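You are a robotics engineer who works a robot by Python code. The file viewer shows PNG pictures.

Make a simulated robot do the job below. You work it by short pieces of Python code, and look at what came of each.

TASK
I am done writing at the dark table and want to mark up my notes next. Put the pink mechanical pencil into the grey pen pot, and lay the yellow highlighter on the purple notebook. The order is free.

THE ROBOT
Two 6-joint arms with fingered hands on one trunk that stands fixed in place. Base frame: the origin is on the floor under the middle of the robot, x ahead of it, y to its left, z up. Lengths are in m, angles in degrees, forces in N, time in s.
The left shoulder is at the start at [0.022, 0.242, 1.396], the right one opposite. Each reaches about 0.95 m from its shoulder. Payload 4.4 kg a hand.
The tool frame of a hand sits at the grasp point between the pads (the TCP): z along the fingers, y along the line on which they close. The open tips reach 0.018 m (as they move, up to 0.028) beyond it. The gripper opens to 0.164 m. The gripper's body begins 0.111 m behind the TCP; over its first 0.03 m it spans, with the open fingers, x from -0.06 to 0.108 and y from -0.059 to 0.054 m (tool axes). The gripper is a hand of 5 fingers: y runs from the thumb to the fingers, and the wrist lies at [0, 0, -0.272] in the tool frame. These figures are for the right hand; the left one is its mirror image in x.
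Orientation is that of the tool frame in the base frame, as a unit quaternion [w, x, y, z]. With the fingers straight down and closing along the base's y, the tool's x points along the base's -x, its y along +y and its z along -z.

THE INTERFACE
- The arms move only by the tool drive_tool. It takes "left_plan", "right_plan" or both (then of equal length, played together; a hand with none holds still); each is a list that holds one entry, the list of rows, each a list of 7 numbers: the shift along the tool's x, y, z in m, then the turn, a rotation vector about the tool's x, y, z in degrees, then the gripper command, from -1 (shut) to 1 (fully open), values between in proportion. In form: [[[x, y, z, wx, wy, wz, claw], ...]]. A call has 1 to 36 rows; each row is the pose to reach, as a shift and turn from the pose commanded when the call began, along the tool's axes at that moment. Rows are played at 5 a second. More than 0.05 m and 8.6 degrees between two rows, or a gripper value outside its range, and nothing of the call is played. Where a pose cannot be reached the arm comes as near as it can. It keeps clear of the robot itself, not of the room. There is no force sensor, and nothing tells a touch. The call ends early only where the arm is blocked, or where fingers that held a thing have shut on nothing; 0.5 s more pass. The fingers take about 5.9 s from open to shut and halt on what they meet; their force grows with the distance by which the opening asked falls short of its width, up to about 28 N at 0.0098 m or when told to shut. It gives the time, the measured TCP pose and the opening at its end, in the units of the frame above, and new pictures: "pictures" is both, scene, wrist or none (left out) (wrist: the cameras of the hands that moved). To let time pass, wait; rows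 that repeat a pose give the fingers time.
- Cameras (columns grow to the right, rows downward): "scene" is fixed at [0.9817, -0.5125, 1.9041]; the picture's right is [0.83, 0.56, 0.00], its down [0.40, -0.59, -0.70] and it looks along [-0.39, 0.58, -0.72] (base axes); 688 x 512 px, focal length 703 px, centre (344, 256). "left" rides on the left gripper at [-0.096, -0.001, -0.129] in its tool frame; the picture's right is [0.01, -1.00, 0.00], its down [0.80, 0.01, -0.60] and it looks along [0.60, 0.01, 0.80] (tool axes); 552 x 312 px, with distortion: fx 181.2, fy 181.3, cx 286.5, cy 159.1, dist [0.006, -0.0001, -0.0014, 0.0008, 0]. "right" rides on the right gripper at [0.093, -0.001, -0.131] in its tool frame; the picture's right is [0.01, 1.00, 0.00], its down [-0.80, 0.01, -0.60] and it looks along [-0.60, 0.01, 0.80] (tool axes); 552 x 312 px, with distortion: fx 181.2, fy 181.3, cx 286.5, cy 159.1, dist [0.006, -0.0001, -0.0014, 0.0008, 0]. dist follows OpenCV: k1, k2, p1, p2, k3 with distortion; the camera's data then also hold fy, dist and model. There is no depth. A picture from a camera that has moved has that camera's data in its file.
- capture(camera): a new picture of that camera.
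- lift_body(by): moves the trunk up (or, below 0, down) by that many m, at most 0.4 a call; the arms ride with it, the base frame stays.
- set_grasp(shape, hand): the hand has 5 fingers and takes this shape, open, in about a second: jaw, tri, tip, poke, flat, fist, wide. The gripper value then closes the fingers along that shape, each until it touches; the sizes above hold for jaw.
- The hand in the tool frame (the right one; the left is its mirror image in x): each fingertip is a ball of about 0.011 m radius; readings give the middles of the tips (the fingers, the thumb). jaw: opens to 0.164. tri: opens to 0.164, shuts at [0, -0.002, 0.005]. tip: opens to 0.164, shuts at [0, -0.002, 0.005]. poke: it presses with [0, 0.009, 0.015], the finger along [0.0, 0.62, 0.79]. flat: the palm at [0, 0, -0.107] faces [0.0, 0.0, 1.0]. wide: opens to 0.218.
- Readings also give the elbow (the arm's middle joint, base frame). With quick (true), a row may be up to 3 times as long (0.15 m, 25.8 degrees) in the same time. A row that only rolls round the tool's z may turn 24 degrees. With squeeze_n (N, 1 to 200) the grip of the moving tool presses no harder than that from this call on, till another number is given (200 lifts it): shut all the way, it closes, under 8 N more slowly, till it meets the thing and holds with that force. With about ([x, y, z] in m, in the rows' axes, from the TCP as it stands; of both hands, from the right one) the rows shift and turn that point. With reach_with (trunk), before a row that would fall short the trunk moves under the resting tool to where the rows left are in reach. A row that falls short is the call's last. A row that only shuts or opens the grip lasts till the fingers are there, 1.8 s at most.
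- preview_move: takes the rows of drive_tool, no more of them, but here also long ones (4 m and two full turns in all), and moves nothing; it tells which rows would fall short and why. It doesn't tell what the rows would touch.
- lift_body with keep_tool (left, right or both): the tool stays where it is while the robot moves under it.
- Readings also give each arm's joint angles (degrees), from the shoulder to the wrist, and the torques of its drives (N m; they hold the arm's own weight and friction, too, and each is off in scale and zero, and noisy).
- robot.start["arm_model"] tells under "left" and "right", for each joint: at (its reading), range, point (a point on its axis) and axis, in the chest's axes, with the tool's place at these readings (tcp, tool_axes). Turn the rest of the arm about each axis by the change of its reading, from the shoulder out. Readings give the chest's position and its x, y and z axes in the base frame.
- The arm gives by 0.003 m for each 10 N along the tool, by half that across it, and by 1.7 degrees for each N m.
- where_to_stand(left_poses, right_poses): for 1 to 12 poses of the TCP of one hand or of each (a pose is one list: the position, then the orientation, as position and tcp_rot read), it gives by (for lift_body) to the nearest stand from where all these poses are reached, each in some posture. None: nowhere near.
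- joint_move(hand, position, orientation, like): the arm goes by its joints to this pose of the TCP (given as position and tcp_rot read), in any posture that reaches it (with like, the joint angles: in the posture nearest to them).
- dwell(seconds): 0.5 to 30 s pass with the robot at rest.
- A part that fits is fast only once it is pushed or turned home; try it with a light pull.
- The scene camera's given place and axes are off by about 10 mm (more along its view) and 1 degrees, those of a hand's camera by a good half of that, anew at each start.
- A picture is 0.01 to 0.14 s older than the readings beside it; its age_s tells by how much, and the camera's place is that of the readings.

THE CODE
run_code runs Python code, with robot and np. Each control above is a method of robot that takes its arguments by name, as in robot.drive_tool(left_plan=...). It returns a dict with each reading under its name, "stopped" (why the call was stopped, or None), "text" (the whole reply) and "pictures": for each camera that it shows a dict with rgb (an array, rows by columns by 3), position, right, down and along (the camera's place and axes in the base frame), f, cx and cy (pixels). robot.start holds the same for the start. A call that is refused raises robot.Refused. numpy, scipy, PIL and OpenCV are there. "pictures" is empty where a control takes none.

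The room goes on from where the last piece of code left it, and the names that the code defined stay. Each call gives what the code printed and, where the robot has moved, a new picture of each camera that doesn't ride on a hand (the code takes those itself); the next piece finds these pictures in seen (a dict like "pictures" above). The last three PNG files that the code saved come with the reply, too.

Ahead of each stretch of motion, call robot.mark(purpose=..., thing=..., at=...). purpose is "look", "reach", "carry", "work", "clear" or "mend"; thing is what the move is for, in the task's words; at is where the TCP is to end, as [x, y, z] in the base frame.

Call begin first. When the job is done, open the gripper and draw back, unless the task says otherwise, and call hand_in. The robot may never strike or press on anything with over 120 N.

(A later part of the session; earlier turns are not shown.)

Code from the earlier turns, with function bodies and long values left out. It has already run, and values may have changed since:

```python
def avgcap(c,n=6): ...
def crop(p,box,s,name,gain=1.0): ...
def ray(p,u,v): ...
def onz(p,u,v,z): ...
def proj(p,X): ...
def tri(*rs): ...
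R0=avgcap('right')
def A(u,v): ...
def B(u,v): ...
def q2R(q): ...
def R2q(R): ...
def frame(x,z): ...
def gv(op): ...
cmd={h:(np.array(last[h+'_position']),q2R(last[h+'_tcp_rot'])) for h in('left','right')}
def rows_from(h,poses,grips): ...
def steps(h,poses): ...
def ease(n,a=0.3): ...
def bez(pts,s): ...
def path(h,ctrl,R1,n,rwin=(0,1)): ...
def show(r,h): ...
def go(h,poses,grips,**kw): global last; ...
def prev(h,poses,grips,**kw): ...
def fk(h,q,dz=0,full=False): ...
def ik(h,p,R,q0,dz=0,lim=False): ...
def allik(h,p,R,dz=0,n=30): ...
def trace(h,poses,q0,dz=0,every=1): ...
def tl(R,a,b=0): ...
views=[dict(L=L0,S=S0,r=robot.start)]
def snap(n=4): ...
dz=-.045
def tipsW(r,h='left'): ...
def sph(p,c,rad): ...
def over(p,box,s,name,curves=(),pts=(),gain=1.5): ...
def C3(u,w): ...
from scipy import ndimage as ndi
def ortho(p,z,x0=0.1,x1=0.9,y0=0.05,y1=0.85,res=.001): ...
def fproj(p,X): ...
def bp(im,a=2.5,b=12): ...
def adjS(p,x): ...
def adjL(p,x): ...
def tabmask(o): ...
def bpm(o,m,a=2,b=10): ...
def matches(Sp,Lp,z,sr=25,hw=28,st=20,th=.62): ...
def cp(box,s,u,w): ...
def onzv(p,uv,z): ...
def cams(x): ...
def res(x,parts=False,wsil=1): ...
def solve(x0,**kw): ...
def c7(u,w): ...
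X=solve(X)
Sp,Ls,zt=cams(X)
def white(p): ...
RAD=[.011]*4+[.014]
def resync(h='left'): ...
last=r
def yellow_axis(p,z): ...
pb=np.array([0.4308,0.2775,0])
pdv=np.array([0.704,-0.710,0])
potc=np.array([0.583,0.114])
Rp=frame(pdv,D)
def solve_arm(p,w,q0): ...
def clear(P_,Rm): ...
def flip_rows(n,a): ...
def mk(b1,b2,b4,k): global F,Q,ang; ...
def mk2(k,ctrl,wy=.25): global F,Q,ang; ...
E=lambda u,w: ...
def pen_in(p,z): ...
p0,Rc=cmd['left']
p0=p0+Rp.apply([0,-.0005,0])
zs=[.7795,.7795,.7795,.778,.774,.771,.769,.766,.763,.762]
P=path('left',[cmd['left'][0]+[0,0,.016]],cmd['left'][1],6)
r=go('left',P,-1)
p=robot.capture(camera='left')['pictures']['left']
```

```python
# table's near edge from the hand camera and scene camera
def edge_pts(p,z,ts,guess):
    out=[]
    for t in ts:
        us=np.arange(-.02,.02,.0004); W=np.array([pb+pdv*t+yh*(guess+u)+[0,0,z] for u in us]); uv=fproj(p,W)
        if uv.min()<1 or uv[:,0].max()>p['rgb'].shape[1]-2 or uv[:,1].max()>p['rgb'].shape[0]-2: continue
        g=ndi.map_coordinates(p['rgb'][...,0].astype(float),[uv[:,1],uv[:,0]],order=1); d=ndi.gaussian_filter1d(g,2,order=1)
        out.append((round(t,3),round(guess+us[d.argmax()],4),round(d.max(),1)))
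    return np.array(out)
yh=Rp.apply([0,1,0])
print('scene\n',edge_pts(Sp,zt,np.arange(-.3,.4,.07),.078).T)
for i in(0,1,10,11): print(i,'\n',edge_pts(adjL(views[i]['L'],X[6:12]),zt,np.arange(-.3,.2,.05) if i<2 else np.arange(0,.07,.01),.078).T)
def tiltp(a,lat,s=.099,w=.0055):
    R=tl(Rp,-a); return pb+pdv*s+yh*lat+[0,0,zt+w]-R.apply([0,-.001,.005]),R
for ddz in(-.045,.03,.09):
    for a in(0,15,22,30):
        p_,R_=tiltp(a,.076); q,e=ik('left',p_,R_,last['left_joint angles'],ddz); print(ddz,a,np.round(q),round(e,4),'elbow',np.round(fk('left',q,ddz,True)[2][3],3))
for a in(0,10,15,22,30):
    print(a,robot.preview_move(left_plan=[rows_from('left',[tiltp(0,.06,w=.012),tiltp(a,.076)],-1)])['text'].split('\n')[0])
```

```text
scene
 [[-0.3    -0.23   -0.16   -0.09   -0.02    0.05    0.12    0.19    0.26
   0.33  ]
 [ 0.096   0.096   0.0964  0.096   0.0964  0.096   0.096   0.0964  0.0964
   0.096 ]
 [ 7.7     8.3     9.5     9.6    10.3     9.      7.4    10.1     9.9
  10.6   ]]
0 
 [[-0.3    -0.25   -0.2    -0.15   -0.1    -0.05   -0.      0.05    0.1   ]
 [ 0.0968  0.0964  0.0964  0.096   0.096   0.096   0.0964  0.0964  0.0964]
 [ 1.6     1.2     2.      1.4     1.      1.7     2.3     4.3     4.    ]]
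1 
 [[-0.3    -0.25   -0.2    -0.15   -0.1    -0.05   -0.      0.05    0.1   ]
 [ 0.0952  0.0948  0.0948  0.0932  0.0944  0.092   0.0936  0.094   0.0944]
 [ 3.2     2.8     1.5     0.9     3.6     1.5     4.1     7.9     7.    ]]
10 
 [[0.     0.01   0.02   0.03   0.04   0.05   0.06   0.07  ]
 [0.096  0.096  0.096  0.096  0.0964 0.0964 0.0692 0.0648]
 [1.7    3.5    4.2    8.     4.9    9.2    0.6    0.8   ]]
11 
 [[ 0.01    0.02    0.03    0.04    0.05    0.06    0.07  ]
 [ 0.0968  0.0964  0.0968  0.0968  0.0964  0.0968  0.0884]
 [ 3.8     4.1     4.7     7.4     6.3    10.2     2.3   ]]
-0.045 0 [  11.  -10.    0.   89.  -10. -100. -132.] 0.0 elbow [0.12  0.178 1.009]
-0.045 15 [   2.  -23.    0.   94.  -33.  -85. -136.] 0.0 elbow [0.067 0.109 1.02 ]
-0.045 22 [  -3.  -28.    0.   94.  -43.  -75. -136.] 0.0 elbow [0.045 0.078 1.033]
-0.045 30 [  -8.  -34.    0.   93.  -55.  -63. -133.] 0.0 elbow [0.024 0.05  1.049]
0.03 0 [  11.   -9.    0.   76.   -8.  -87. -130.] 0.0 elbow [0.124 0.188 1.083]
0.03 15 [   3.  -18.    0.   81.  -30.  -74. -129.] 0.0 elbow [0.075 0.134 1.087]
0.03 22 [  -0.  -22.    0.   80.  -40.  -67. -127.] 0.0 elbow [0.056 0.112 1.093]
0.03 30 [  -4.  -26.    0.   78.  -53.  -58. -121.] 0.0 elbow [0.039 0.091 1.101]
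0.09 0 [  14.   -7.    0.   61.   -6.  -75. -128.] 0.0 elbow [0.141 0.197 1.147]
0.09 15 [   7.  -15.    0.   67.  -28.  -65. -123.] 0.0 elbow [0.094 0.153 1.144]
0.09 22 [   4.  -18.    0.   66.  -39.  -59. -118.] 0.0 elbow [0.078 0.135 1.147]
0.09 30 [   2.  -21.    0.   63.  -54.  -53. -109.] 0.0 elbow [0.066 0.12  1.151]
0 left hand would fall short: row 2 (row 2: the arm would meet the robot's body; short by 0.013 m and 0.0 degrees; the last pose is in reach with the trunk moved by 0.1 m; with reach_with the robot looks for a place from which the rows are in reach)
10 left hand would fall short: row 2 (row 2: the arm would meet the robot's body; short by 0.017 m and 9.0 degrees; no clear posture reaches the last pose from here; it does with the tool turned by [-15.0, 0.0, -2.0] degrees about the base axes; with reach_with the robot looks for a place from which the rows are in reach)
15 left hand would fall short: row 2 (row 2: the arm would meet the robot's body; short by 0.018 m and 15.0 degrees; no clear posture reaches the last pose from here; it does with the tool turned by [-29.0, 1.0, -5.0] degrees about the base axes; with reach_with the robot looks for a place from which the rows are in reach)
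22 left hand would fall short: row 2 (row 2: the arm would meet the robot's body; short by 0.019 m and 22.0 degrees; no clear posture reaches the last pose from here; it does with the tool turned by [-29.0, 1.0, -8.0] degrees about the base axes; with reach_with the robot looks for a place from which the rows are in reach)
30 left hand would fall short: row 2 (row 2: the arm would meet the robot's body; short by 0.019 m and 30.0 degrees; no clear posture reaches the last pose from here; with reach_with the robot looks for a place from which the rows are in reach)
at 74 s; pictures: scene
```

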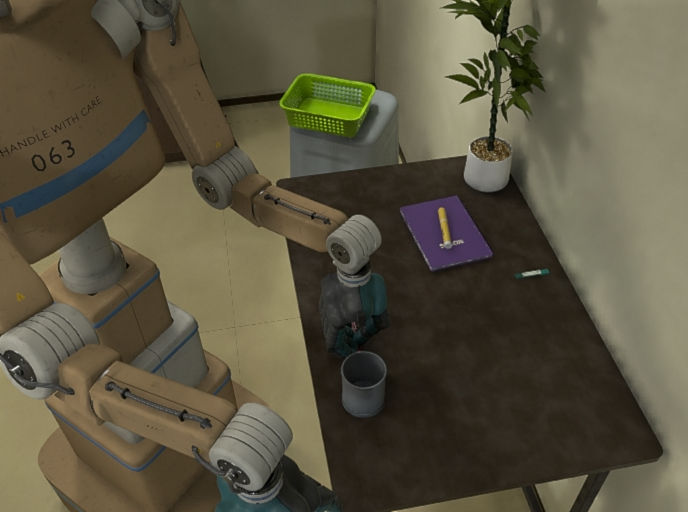

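```python
print('scene\n',edge_pts(Sp,zt,np.arange(-.3,.4,.07),.097).T)
for i in(0,1,10,11): print(i,'\n',edge_pts(adjL(views[i]['L'],X[6:12]),zt,np.arange(-.3,.2,.05) if i<2 else np.arange(0,.06,.01),.097).T)
for t in(-.06,-.09,-.12,-.15,-.18):
    p_,R_=tiltp(27,.096,t); q,e=ik('left',p_,R_,last['left_joint angles'],dz); print(t,p_,np.round(q),round(e,4),'elbow',np.round(fk('left',q,dz,True)[2][3],3))
    print('   ',robot.preview_move(left_plan=[rows_from('left',[tiltp(0,.09,t,w=.012),(p_,R_)],-1)])['text'].split('\n')[0])
crop(R0,(340,0,500,130),7,'r.png',2.0); crop(views[10]['L'],(140,0,230,100),9,'e.png',1.8)
```

```text
scene
 [[-0.3    -0.23   -0.16   -0.09   -0.02    0.05    0.12    0.19    0.26
   0.33  ]
 [ 0.0962  0.097   0.097   0.097   0.0966  0.0966  0.0966  0.0966  0.0966
   0.0966]
 [ 7.9     9.1    11.3    10.5    10.9     9.6     8.     10.9    10.4
  11.1   ]]
0 
 [[-0.3    -0.25   -0.2    -0.15   -0.1    -0.05   -0.      0.05    0.1
   0.15  ]
 [ 0.0982  0.0966  0.0974  0.097   0.1066  0.0962  0.0978  0.0978  0.0982
   0.0978]
 [ 3.      1.3     2.4     1.6     2.      1.7     3.3     6.      6.6
   6.    ]]
1 
 [[-0.3    -0.25   -0.2    -0.15   -0.1    -0.05   -0.      0.05    0.1   ]
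 [ 0.095   0.0946  0.095   0.1106  0.0946  0.0922  0.0938  0.0938  0.0942]
 [ 3.2     2.8     1.5     2.      3.6     1.5     4.1     7.9     7.    ]]
10 
 [[0.     0.01   0.02   0.03   0.04   0.05  ]
 [0.0998 0.0962 0.0958 0.0958 0.0962 0.0966]
 [2.2    3.4    4.2    8.1    4.8    9.6   ]]
11 
 [[0.01   0.02   0.03   0.04   0.05  ]
 [0.0974 0.0962 0.0966 0.097  0.0966]
 [6.     4.     5.1    8.7    6.1   ]]
-0.06 [0.3181 0.2503 0.7601] [ -30.  -31.    0.  116.  -37.  -60. -153.] 0.0 elbow [-0.074  0.057  1.061]
    left hand would fall short: row 2 (row 2: the arm would meet the robot's body; short by 0.008 m and 19.0 degrees; no clear posture reaches the last pose from here; it does with the tool turned by [-19.0, -19.0, -14.0] degrees about the base axes; with reach_with the robot looks for a place from which the rows are in reach)
-0.09 [0.297  0.2716 0.7601] [ -33.  -28.    0.  118.  -33.  -61. -154.] 0.0 elbow [-0.094  0.073  1.058]
    left hand would fall short: row 2 (row 2: the arm would meet the robot's body; short by 0.006 m and 16.0 degrees; no clear posture reaches the last pose from here; it does with the tool turned by [-19.0, -19.0, -14.0] degrees about the base axes; with reach_with the robot looks for a place from which the rows are in reach)
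-0.12 [0.2759 0.2929 0.7601] [ -35.  -23.    0.  121.  -28.  -61. -154.] 0.0 elbow [-0.115  0.094  1.055]
    left hand would fall short: row 2 (row 2: the arm would meet the robot's body; short by 0.005 m and 13.0 degrees; no clear posture reaches the last pose from here; it does with the tool turned by [-14.0, 1.0, -5.0] degrees about the base axes; with reach_with the robot looks for a place from which the rows are in reach)
-0.15 [0.2548 0.3142 0.7601] [ -38.  -18.    0.  123.  -24.  -62. -152.] 0.0 elbow [-0.138  0.119  1.055]
    left hand would fall short: row 2 (row 2: the arm would meet the robot's body; short by 0.004 m and 10.0 degrees; no clear posture reaches the last pose from here; it does with the tool turned by [-9.0, -9.0, -7.0] degrees about the base axes; with reach_with the robot looks for a place from which the rows are in reach)
-0.18 [0.2337 0.3355 0.7601] [ -40.  -13.    0.  124.  -19.  -62. -150.] 0.0 elbow [-0.162  0.149  1.057]
    left hand would fall short: row 2 (row 2: the arm would meet the robot's body; short by 0.002 m and 5.0 degrees; no clear posture reaches the last pose from here; it does with the tool turned by [-9.0, -9.0, -7.0] degrees about the base axes; with reach_with the robot looks for a place from which the rows are in reach)
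at 74 s; pictures: scene, r.png, e.png
```

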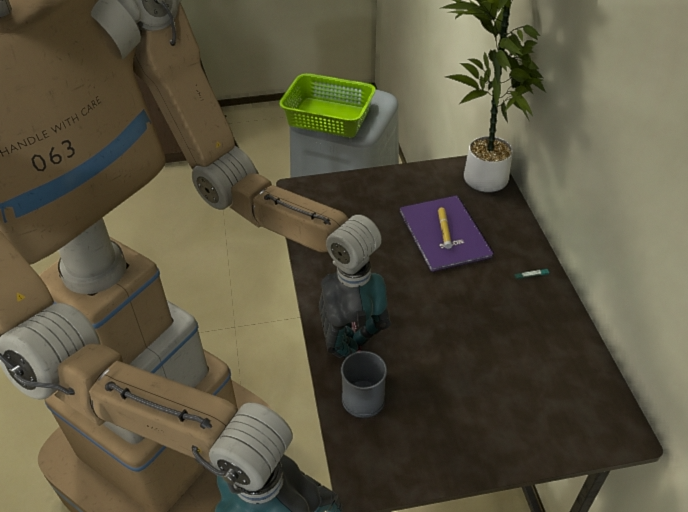

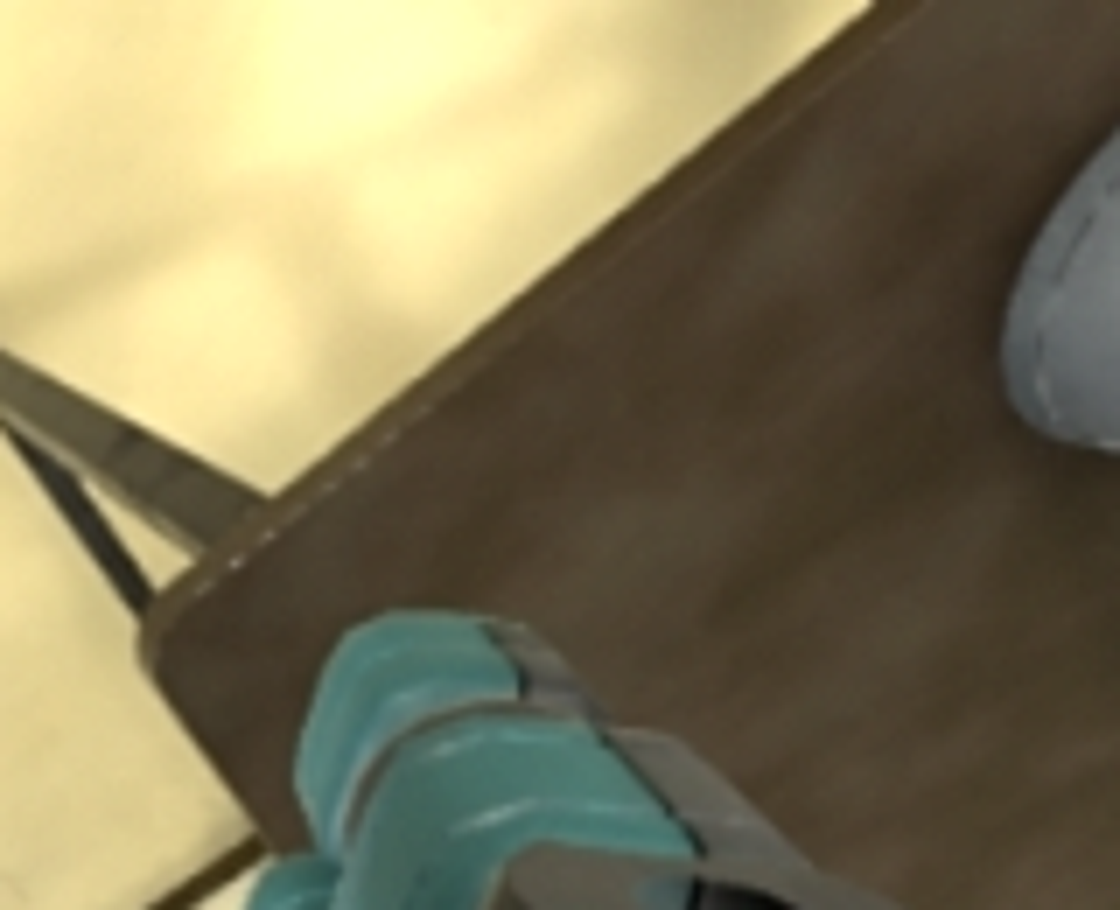

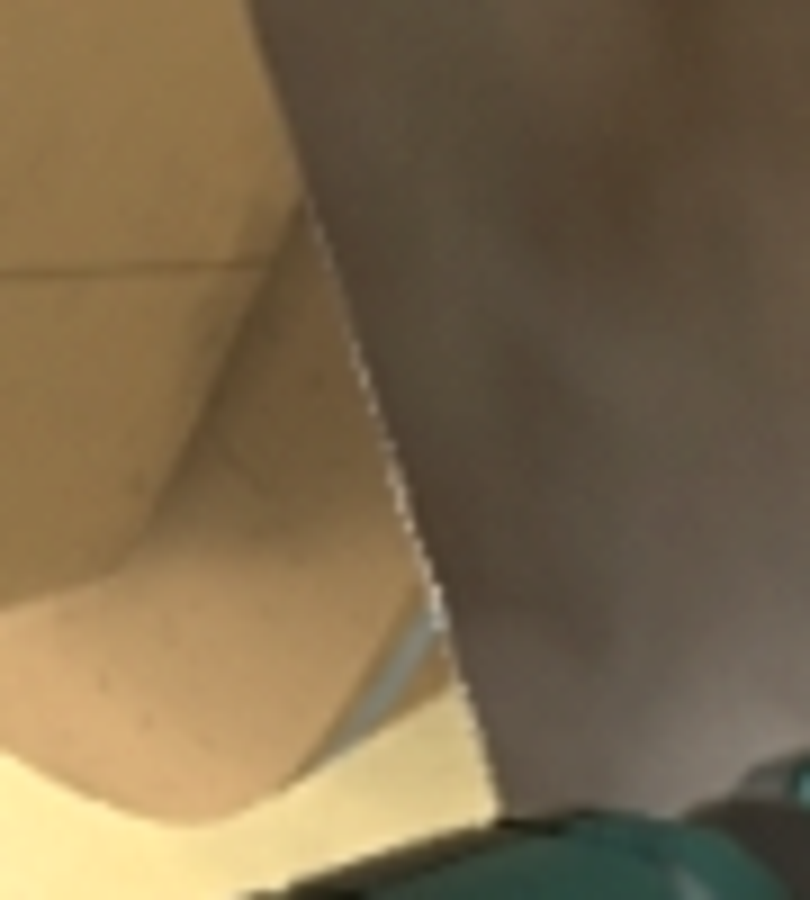

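```python
for t in(-.2,-.215,-.23,-.25):
  for a in(26,30):
    p_,R_=tiltp(a,.099,t); q,e=ik('left',p_,R_,last['left_joint angles'],dz); print(t,a,p_,np.round(q),robot.preview_move(left_plan=[rows_from('left',[tiltp(0,.09,t,w=.012),(p_,R_)],-1)])['text'].split('\n')[0][:110])
trace('left',[tiltp(0,.09*f,.099-.32*f,w=.012) for f in np.linspace(0,1,6)],last['left_joint angles'],dz)
for yaw in(-60,-50,-45,-35):
    for pit in (0,8):
        z=[np.cos(np.radians(yaw)),np.sin(np.radians(yaw)),-np.tan(np.radians(pit))]
        print('pot',yaw,pit,[np.round(ik('left',np.array([*potc,zz]),frame([0,0,1],z),[5,12,0,96,80,-46,-157],dz)[0]) for zz in(.915,.98)])
```

```text
-0.2 26 [0.2175 0.3476 0.7601] [ -42.   -9.    0.  125.  -16.  -63. -148.] every row is in reach
-0.2 30 [0.2173 0.3474 0.7599] [ -44.  -13.    0.  124.  -20.  -56. -149.] left hand would fall short: row 2 (row 2: the arm would meet the robot's body; short by 0.002 m and 5.0 degree
-0.215 26 [0.2069 0.3583 0.7601] [ -43.   -6.    0.  126.  -14.  -63. -147.] every row is in reach
-0.215 30 [0.2067 0.3581 0.7599] [ -46.  -10.    0.  125.  -18.  -55. -148.] every row is in reach
-0.23 26 [0.1964 0.3689 0.7601] [ -45.   -2.    0.  126.  -12.  -62. -145.] every row is in reach
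-0.23 30 [0.1962 0.3687 0.7599] [ -47.   -6.    0.  125.  -16.  -55. -146.] every row is in reach
-0.25 26 [0.1823 0.3831 0.7601] [ -46.    2.    0.  126.   -9.  -61. -142.] every row is in reach
-0.25 30 [0.1821 0.3829 0.7599] [ -48.   -2.    0.  125.  -14.  -54. -143.] every row is in reach
0 [0.4998 0.2065 0.7676] [  19.    0.    0.   80.    1.  -99. -130.] 0.0
1 [0.4419 0.2393 0.7676] [   9.    2.    0.   93.    2. -102. -132.] 0.0
2 [0.3841 0.272  0.7676] [   0.    5.    0.  103.    5. -103. -134.] 0.0
3 [0.3263 0.3048 0.7676] [  -9.   10.    0.  111.   10. -103. -134.] 0.0
4 [0.2684 0.3376 0.7676] [ -18.   17.    0.  118.   17.  -99. -132.] 0.0
5 [0.2106 0.3703 0.7676] [ -27.   25.    0.  122.   24.  -93. -130.] 0.0
pot -60 0 [array([  12.,   14.,    0.,   65.,  111.,  -63., -195.]), array([  10.,   16.,    0.,   79.,  107.,  -60., -181.])]
pot -60 8 [array([  11.,   15.,    0.,   73.,   99.,  -61., -182.]), array([  10.,   17.,    0.,   86.,   95.,  -60., -169.])]
pot -50 0 [array([   5.,   11.,    0.,   74.,  109.,  -52., -193.]), array([   4.,   12.,    0.,   88.,  101.,  -49., -178.])]
pot -50 8 [array([   4.,   11.,    0.,   82.,   94.,  -50., -178.]), array([   4.,   13.,    0.,   94.,   86.,  -50., -163.])]
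pot -45 0 [array([   3.,    8.,    0.,   78.,  107.,  -47., -193.]), array([   1.,   10.,    0.,   91.,   98.,  -45., -177.])]
pot -45 8 [array([   2.,    9.,    0.,   86.,   90.,  -45., -176.]), array([   1.,   11.,    0.,   98.,   81.,  -46., -160.])]
pot -35 0 [array([  -2.,    3.,    0.,   84.,  104.,  -37., -194.]), array([  -4.,    3.,    0.,   97.,   89.,  -36., -174.])]
pot -35 8 [array([  -3.,    3.,    0.,   92.,   81.,  -36., -171.]), array([  -3.,    3.,    0.,  103.,   68.,  -39., -154.])]
at 74 s; pictures: scene
```

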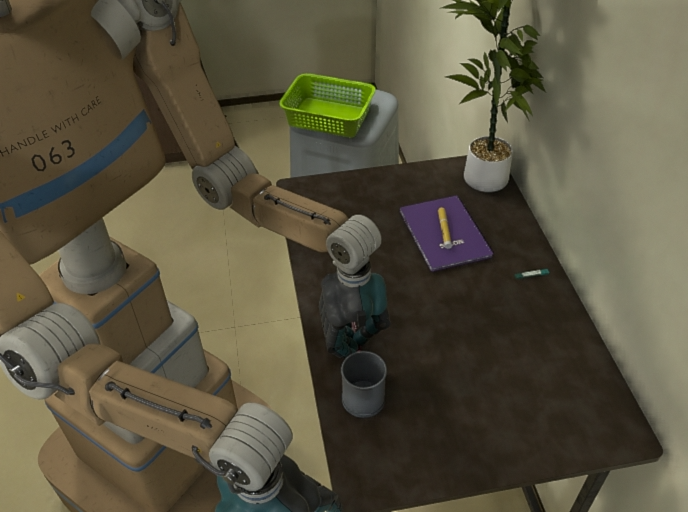

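```python
Lc=adjL(p,X[6:12]); G=lambda u,w:cp((240,20),7,u,w)
def sl(c): return np.round([(c-pb)@pdv,(c-pb)@yh],4)
for n,a in[('barrel0',(358,65)),('mid',(366,330)),('tip',(379,1025))]: print(n,sl(onz(Lc,*G(*a),.756)))
print('tcp',sl(np.array(last['left_position'])),'cmd',sl(cmd['left'][0]))
lat0=sl(onz(Lc,*G(374,780),.756))[1]; print(lat0)
def W(t,lat,z): return pb+pdv*t+yh*lat+np.array([0,0,z])
e_=W(-.22,.078,.77); robot.mark(purpose='mend',thing='pink mechanical pencil',at=[float(x) for x in e_])
lc=lat0+.001+(sl(cmd['left'][0])[1]-sl(np.array(last['left_position']))[1])
p0=cmd['left'][0]; p1=W(.0945,lc,.778)
P=[(p0+(p1-p0)*f,Rc) for f in(.3,.7,1)]+[(W(.0945,lc,z),Rc) for z in(.776,.772,.769,.7665,.7665,.7665)]
r=go('left',P,[gv(.014)]*7+[-1,-1])
if r['stopped']: resync()
p=robot.capture(camera='left')['pictures']['left']; crop(p,(240,20,340,225),7,'l1.png',1.8)
```

```text
barrel0 [ 0.0161 -0.0033]
mid [ 0.0399 -0.004 ]
tip [ 0.1401 -0.0057]
tcp [0.0995 0.0001] cmd [0.0996 0.0011]
-0.0049
t 76.2 stopped None
  position [0.5006, 0.2133, 0.7696]
  tcp_rot [-0.003, 0.924, -0.383, 0.002]
  opening 0.0014
  fingertips [[-0.0433, 0.0089, 0.0055], [-0.0143, 0.009, 0.0056], [0.0146, 0.01, 0.0057], [0.0431, 0.0092, 0.0072], [0.0001, -0.016, 0.0024]]
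  joint angles [19.0, 1.4, 0.0, 81.3, 2.0, -98.5, -129.7]
  joint torques [14.16, 0.08, -0.06, 6.55, 0.24, 0.03, 0.03]
  elbow [0.1671, 0.2427, 1.0254]
  cmd [0.4994 0.2124 0.7665] [-0.     0.923 -0.385  0.003] chest [0.0102, 0.0001, 1.3498]
at 76 s; pictures: scene, l1.png
```

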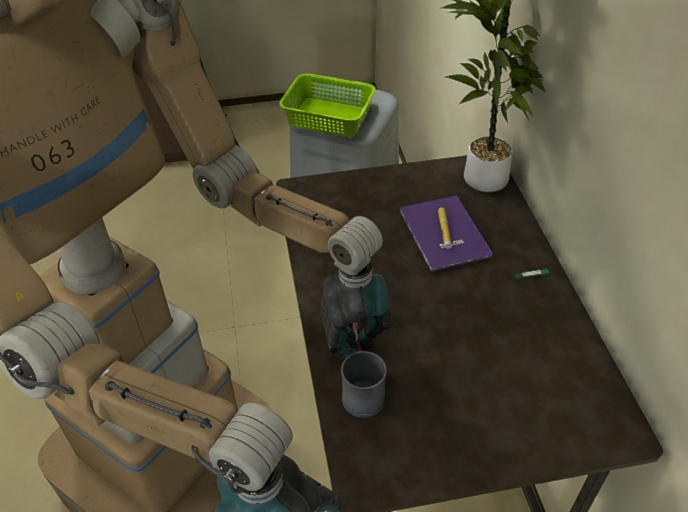

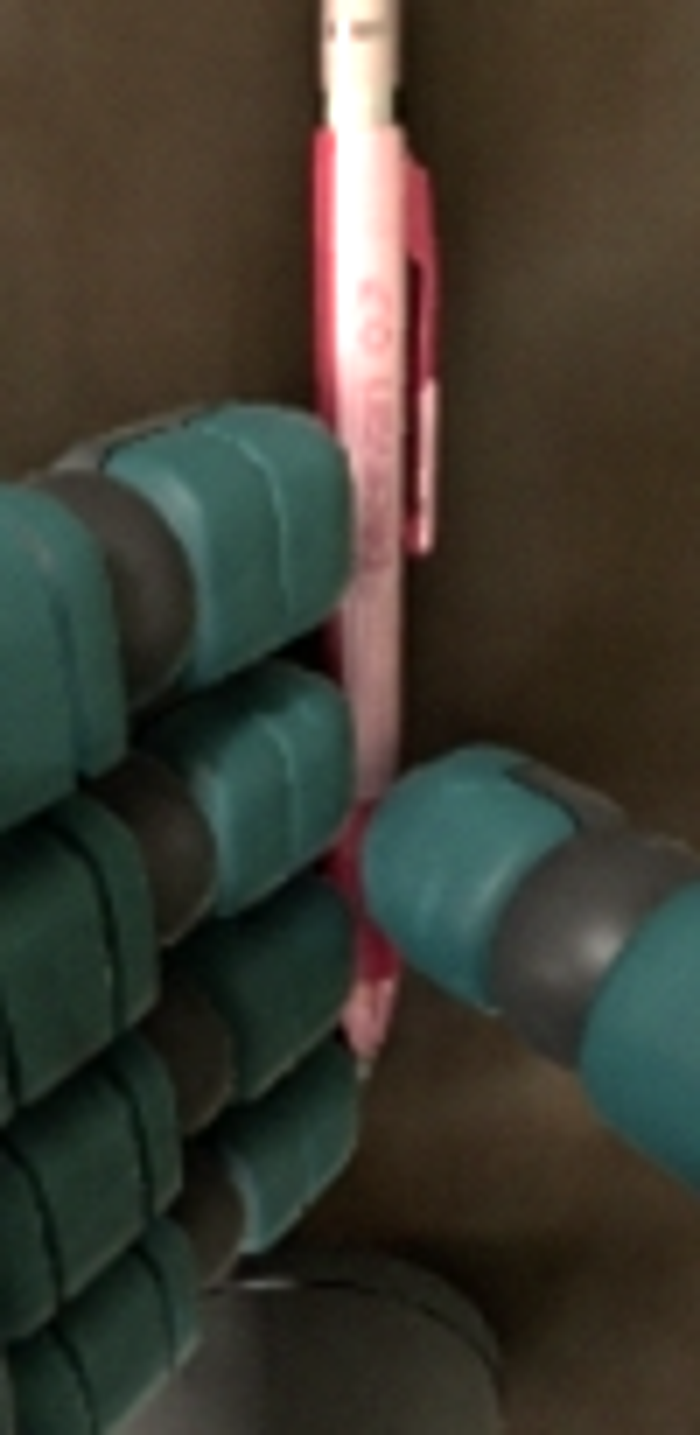

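```python
P=path('left',[W(-.08,.025,.767),W(-.22,.076,.7672)],Rc,22)
rp=robot.preview_move(left_plan=[rows_from('left',P,-1)]); print(rp['text'])
if 'every row' in rp['text']:
    r=go('left',P,-1)
    if r['stopped']: resync()
    v=snap(3); crop(v['L'],(0,0,552,312),3,'l.png',1.3); crop(v['L'],(220,0,340,225),6,'l1.png',1.8); crop(v['S'],(240,150,420,400),5,'s.png',1.6)
```

```text
every row is in reach
left fingertips at the last pose, as now bent (base frame): [[0.185, 0.405, 0.761], [0.206, 0.384, 0.761], [0.226, 0.364, 0.762], [0.246, 0.344, 0.762], [0.233, 0.392, 0.765]]
t 80.9 stopped None
  position [0.2239, 0.3811, 0.7696]
  tcp_rot [-0.002, 0.923, -0.384, 0.006]
  opening 0.001
  fingertips [[-0.0433, 0.0089, 0.0055], [-0.0143, 0.009, 0.0056], [0.0146, 0.01, 0.0057], [0.0431, 0.0092, 0.0072], [0.0001, -0.016, 0.0024]]
  joint angles [-25.4, 28.2, 0.0, 120.0, 27.0, -91.1, -128.8]
  joint torques [-1.38, 7.94, 0.12, 5.73, -0.2, -0.61, 0.06]
  elbow [-0.1081, 0.402, 1.0592]
  cmd [0.222  0.3802 0.7672] [-0.     0.923 -0.385  0.003] chest [0.0072, 0.0005, 1.3487]
at 81 s; pictures: scene, l.png, l1.png, s.png
```

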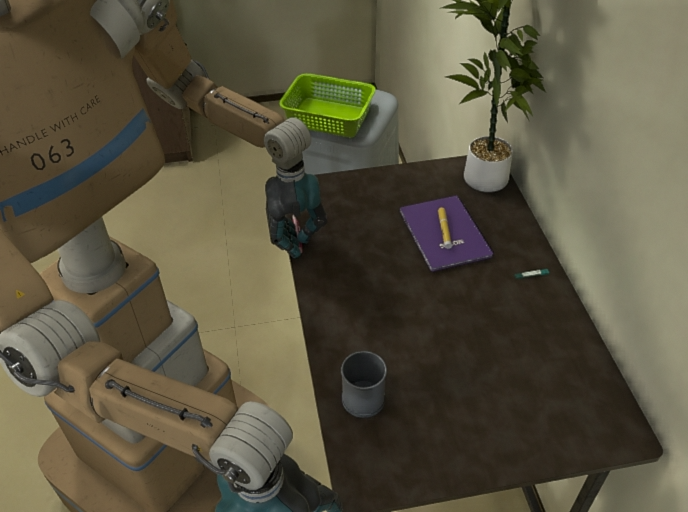

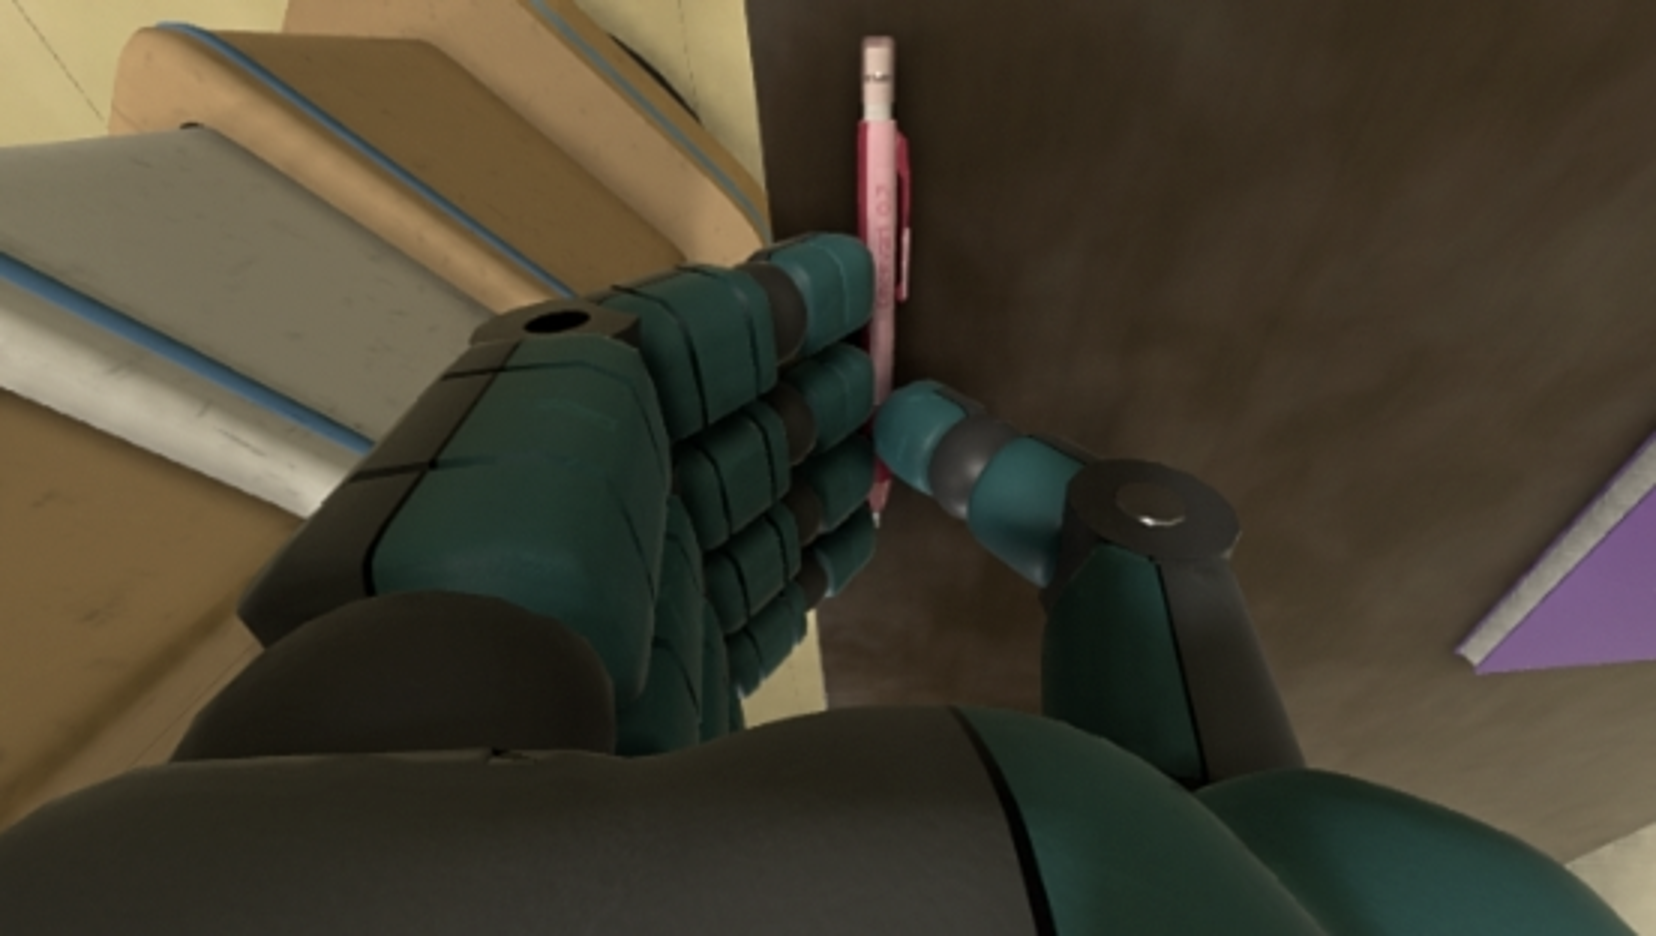

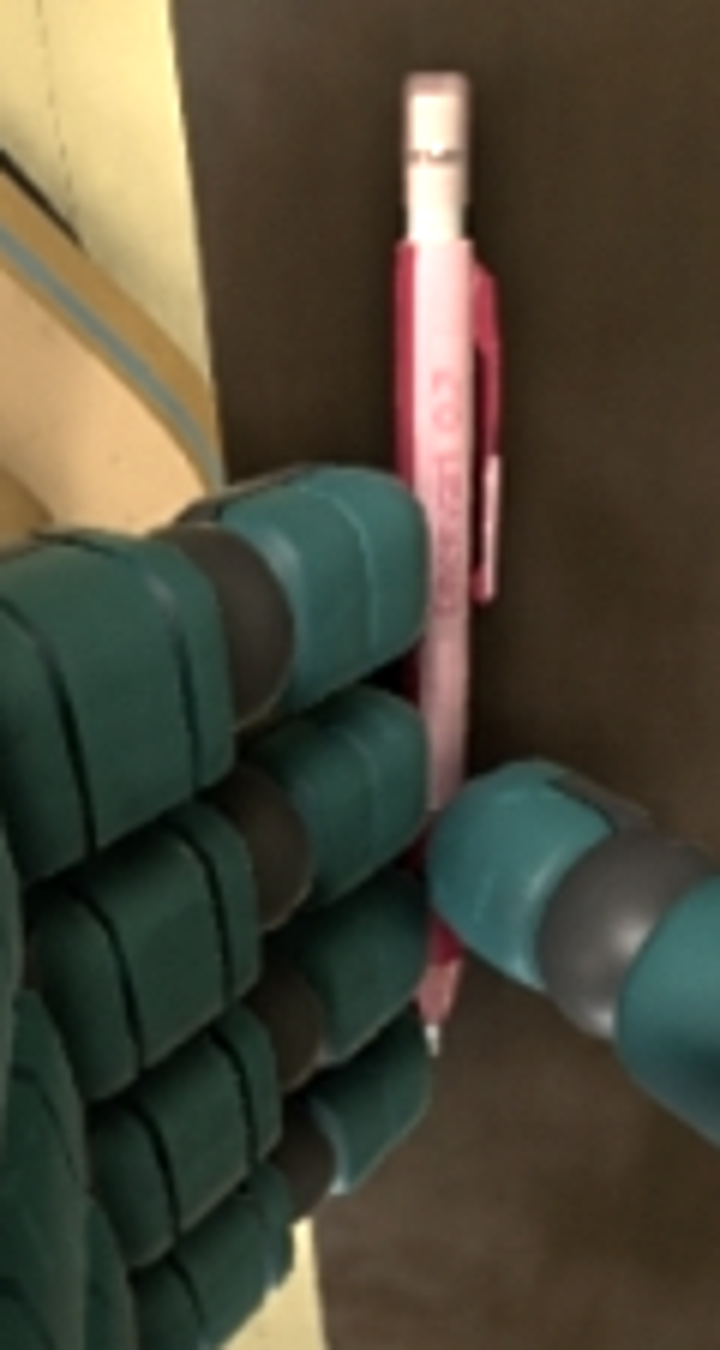

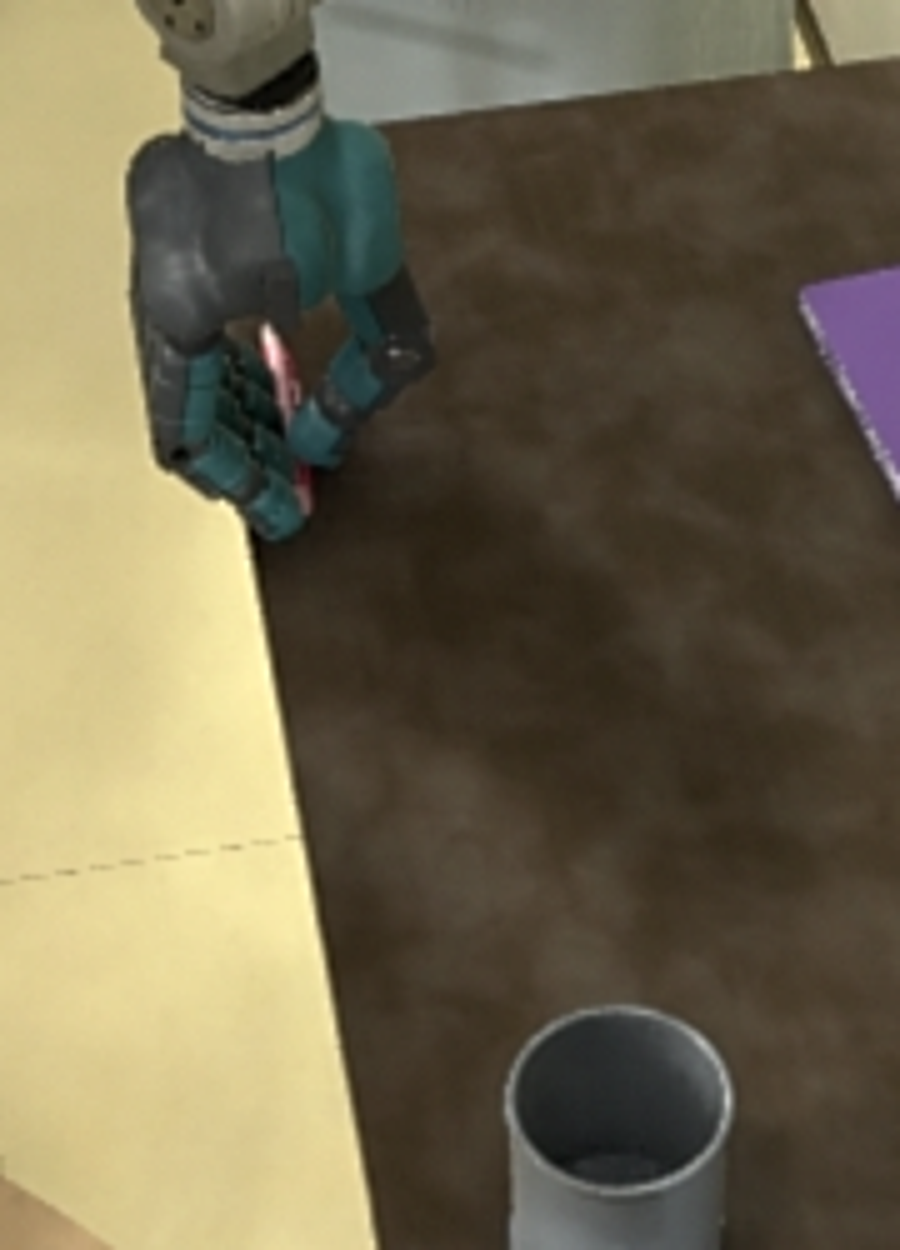

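```python
Lc=adjL(v['L'],X[6:12]); H=lambda u,w:cp((220,0),6,u,w)
for n,a in[('button',(437,80)),('barrel0',(434,245)),('mid',(436,450)),('tip',(433,1052))]: print(n,sl(onz(Lc,*H(*a),.756)))
for a in[(172,5),(190,170),(207,340),(222,480),(312,1225),(327,1345)]: print('edge',sl(onz(Lc,*H(*a),.751)))
print(edge_pts(Lc,.751,np.arange(-.32,-.26,.01),.097).T)
print('tcp',sl(np.array(last['left_position'])),'cmd',sl(cmd['left'][0]))
for c in tipsW(last): print(sl(c),c[2])
print(np.degrees((Rp.inv()*q2R(last['left_tcp_rot'])).as_rotvec()),np.degrees((Rp.inv()*Rc).as_rotvec()))
over(Lc,(220,0,340,225),6,'l1.png',[sph(Lc,c,rr) for c,rr in zip(tipsW(last),RAD)],gain=1.8)
```

```text
button [-0.3104  0.0716]
barrel0 [-0.296  0.072]
mid [-0.2746  0.0718]
tip [-0.1728  0.0726]
edge [-0.3171  0.0991]
edge [-0.3033  0.0992]
edge [-0.2866  0.0995]
edge [-0.2706  0.0996]
edge [-0.1186  0.0988]
edge [-0.0734  0.0985]
[[-0.31   -0.3    -0.29   -0.28   -0.27  ]
 [ 0.0994  0.0994  0.0994  0.0994  0.1022]
 [17.9    15.4    12.2     9.4     8.5   ]]
tcp [-0.2192  0.074 ] cmd [-0.2199  0.076 ]
[-0.2624  0.0829] 0.7636132080946544
[-0.2334  0.0829] 0.7637892047927558
[-0.2046  0.0839] 0.7639567726442704
[-0.176   0.0831] 0.762735582960202
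[-0.2191  0.058 ] 0.7673340230632614
[ 0.4762  0.5467 -0.0651] [0.1235 0.2963 0.0456]
at 81 s; pictures: l1.png
```

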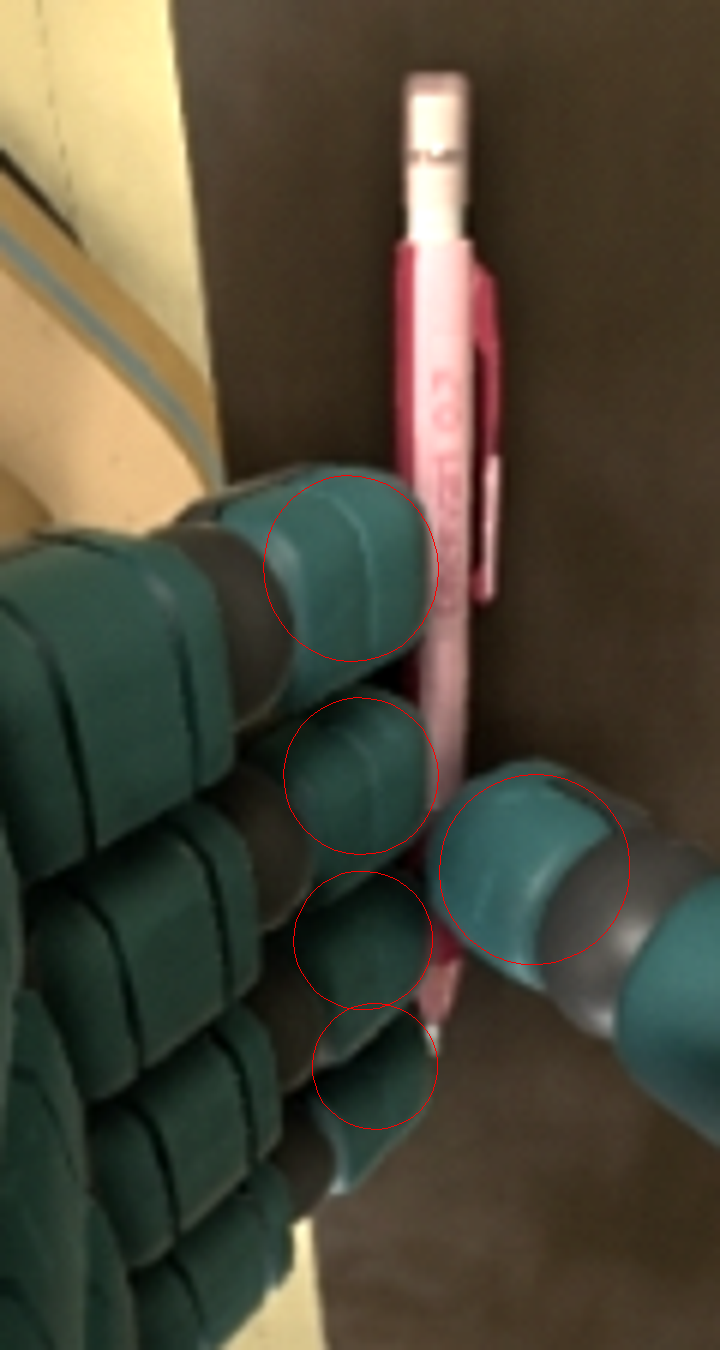

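```python
e_=W(-.22,.097,.765); robot.mark(purpose='mend',thing='pink mechanical pencil',at=[float(x) for x in e_])
P=path('left',[W(-.222,.0965,.768)],Rp,5)
r=go('left',P,-1)
if r['stopped']: resync()
v=snap(3); Lc=adjL(v['L'],X[6:12]); crop(v['S'],(250,190,340,290),10,'s.png',1.6)
over(Lc,(220,0,340,225),6,'l1.png',[sph(Lc,c,rr) for c,rr in zip(tipsW(last),RAD)],gain=1.8)
print('tcp',sl(np.array(last['left_position'])),'cmd',sl(cmd['left'][0]),np.degrees((Rp.inv()*q2R(last['left_tcp_rot'])).as_rotvec()))
```

```text
t 82.2 stopped None
  position [0.2075, 0.3677, 0.7707]
  tcp_rot [-0.004, 0.923, -0.385, 0.001]
  opening 0.001
  fingertips [[-0.0424, 0.0076, 0.0065], [-0.0139, 0.008, 0.0059], [0.014, 0.0084, 0.0062], [0.0431, 0.008, 0.0058], [-0.0001, -0.0155, 0.0021]]
  joint angles [-27.7, 25.1, 0.0, 122.4, 23.8, -92.3, -129.9]
  joint torques [-0.97, 4.63, -0.05, 6.31, 0.65, -0.72, 0.04]
  elbow [-0.1248, 0.3835, 1.0577]
  cmd [0.206  0.3672 0.768 ] [-0.     0.923 -0.385 -0.   ] chest [0.0068, 0.0009, 1.3487]
tcp [-0.2212  0.0951] cmd [-0.2219  0.0965] [ 0.4671 -0.0705  0.0407]
at 82 s; pictures: scene, s.png, l1.png
```

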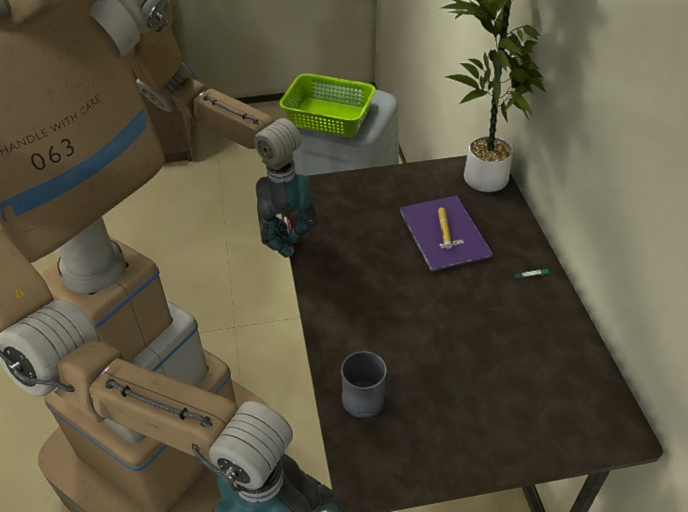

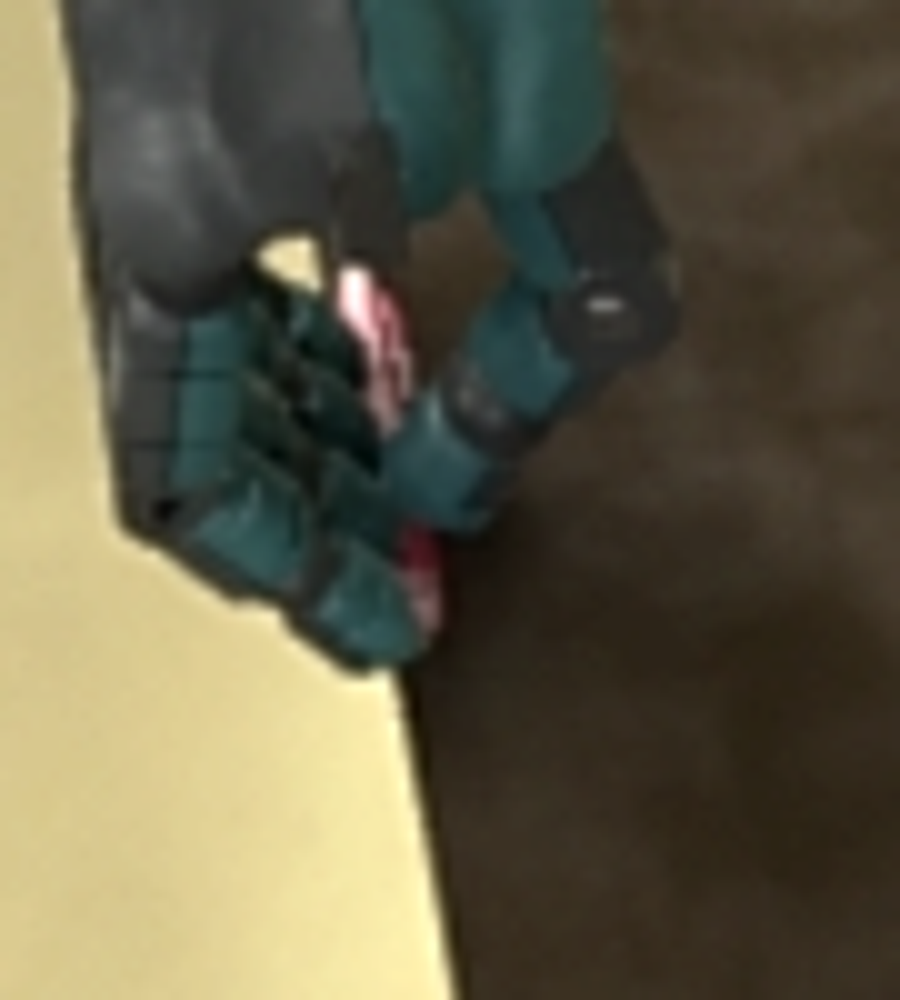

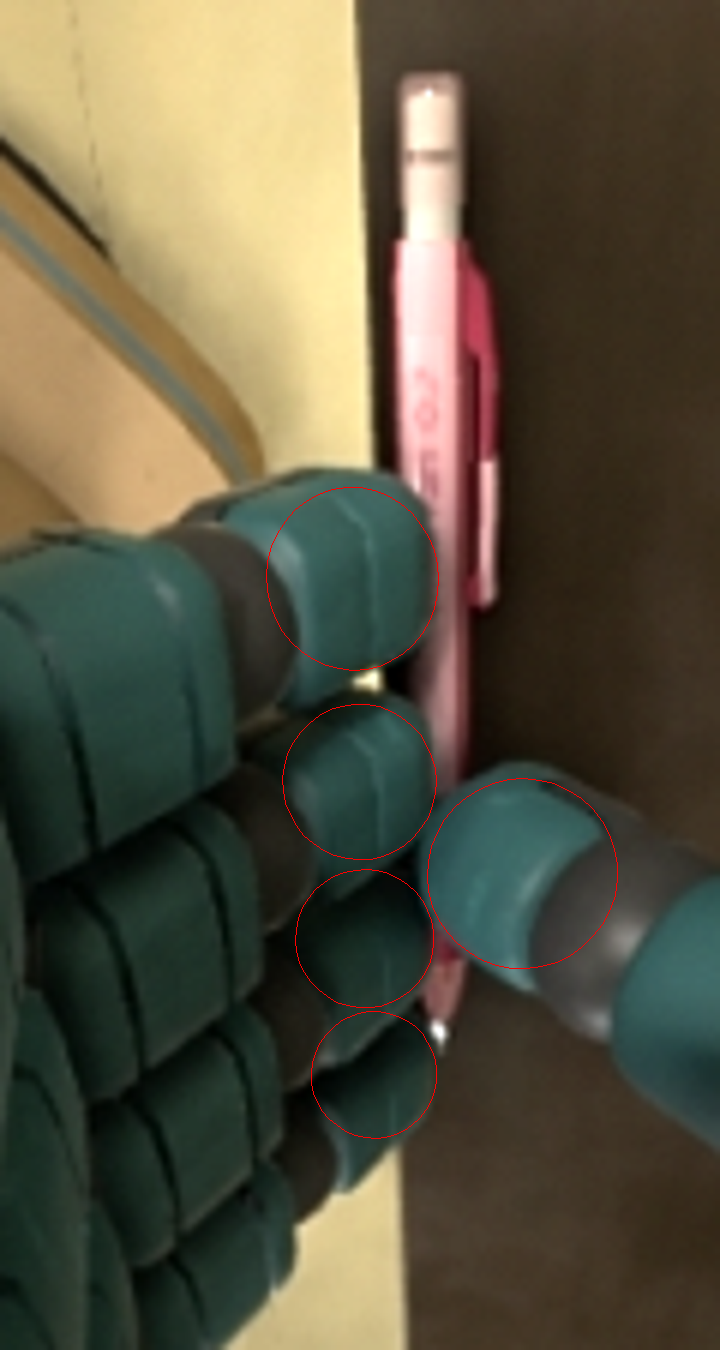

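```python
for n,a in[('button',(431,80)),('barrel0',(433,245)),('tip',(441,1052))]: print(n,sl(onz(Lc,*H(*a),.756)))
for a in[(356,5),(366,250),(374,460),(401,1160),(409,1345)]: print('edge',sl(onz(Lc,*H(*a),.751)))
edge=0.098
def cage(a,u,zc=None,t=-.222):
    ar=np.radians(a)
    if zc is None: zc=0.7668-.018*np.sin(ar)-.002*np.cos(ar)
    R=tl(Rp,-a); return W(t,edge+u*1e-3,zc)-R.apply([0,-.001,.005]),R
P=[cage(a,u) for a,u in[(.5,-3.5),(2,-4.8),(5,-5.8),(9,-5.6),(13,-4.8),(17,-4),(21,-3.2),(24.5,-2.6),(26.5,-2.2),(27,-2.1)]]
rp=robot.preview_move(left_plan=[rows_from('left',P,-1)]); print(rp['text'])
if 'every row' in rp['text']:
    r=go('left',P,gv(.010))
    if r['stopped']: resync()
    v=snap(3); Lc=adjL(v['L'],X[6:12]); crop(v['S'],(240,190,340,290),10,'s.png',1.6)
    over(Lc,(220,0,340,225),6,'l1.png',[sph(Lc,c,rr) for c,rr in zip(tipsW(last),RAD)],gain=1.8)
    print('tcp',sl(np.array(last['left_position'])),'cmd',sl(cmd['left'][0]),np.degrees((Rp.inv()*q2R(last['left_tcp_rot'])).as_rotvec()))
    for c in tipsW(last): print(sl(c),round(c[2],4))
```

```text
button [-0.3134  0.092 ]
barrel0 [-0.2988  0.0918]
tip [-0.1751  0.0909]
edge [-0.3199  0.0997]
edge [-0.2981  0.0996]
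edge [-0.2751  0.0995]
edge [-0.1411  0.0989]
edge [-0.0759  0.0985]
every row is in reach
left fingertips at the last pose, as now bent (base frame): [[0.171, 0.393, 0.752], [0.191, 0.372, 0.752], [0.211, 0.353, 0.752], [0.231, 0.332, 0.752], [0.214, 0.376, 0.766]]
t 84.5 stopped None
  position [0.2027, 0.3661, 0.7644]
  tcp_rot [-0.215, 0.897, -0.376, 0.088]
  opening 0.0068
  fingertips [[-0.0424, 0.0124, 0.0062], [-0.0138, 0.0129, 0.0062], [0.014, 0.0131, 0.006], [0.0433, 0.013, 0.0059], [0.0003, -0.0172, 0.0017]]
  joint angles [-43.3, -3.4, 0.0, 125.8, -13.3, -61.8, -145.0]
  joint torques [-2.9, 0.93, -0.13, 8.11, -0.5, 0.97, -0.03]
  elbow [-0.1986, 0.1985, 1.0679]
  cmd [0.2042 0.3654 0.7608] [-0.215  0.898 -0.374  0.09 ] chest [0.0057, -0.001, 1.3479]
tcp [-0.2235  0.0996] cmd [-0.2219  0.0991] [26.8666 -0.1698  0.2369]
[-0.266   0.1077] 0.7534
[-0.2374  0.1083] 0.7531
[-0.2096  0.1086] 0.7531
[-0.1803  0.1087] 0.7531
[-0.2231  0.0835] 0.7707
at 85 s; pictures: scene, s.png, l1.png
```

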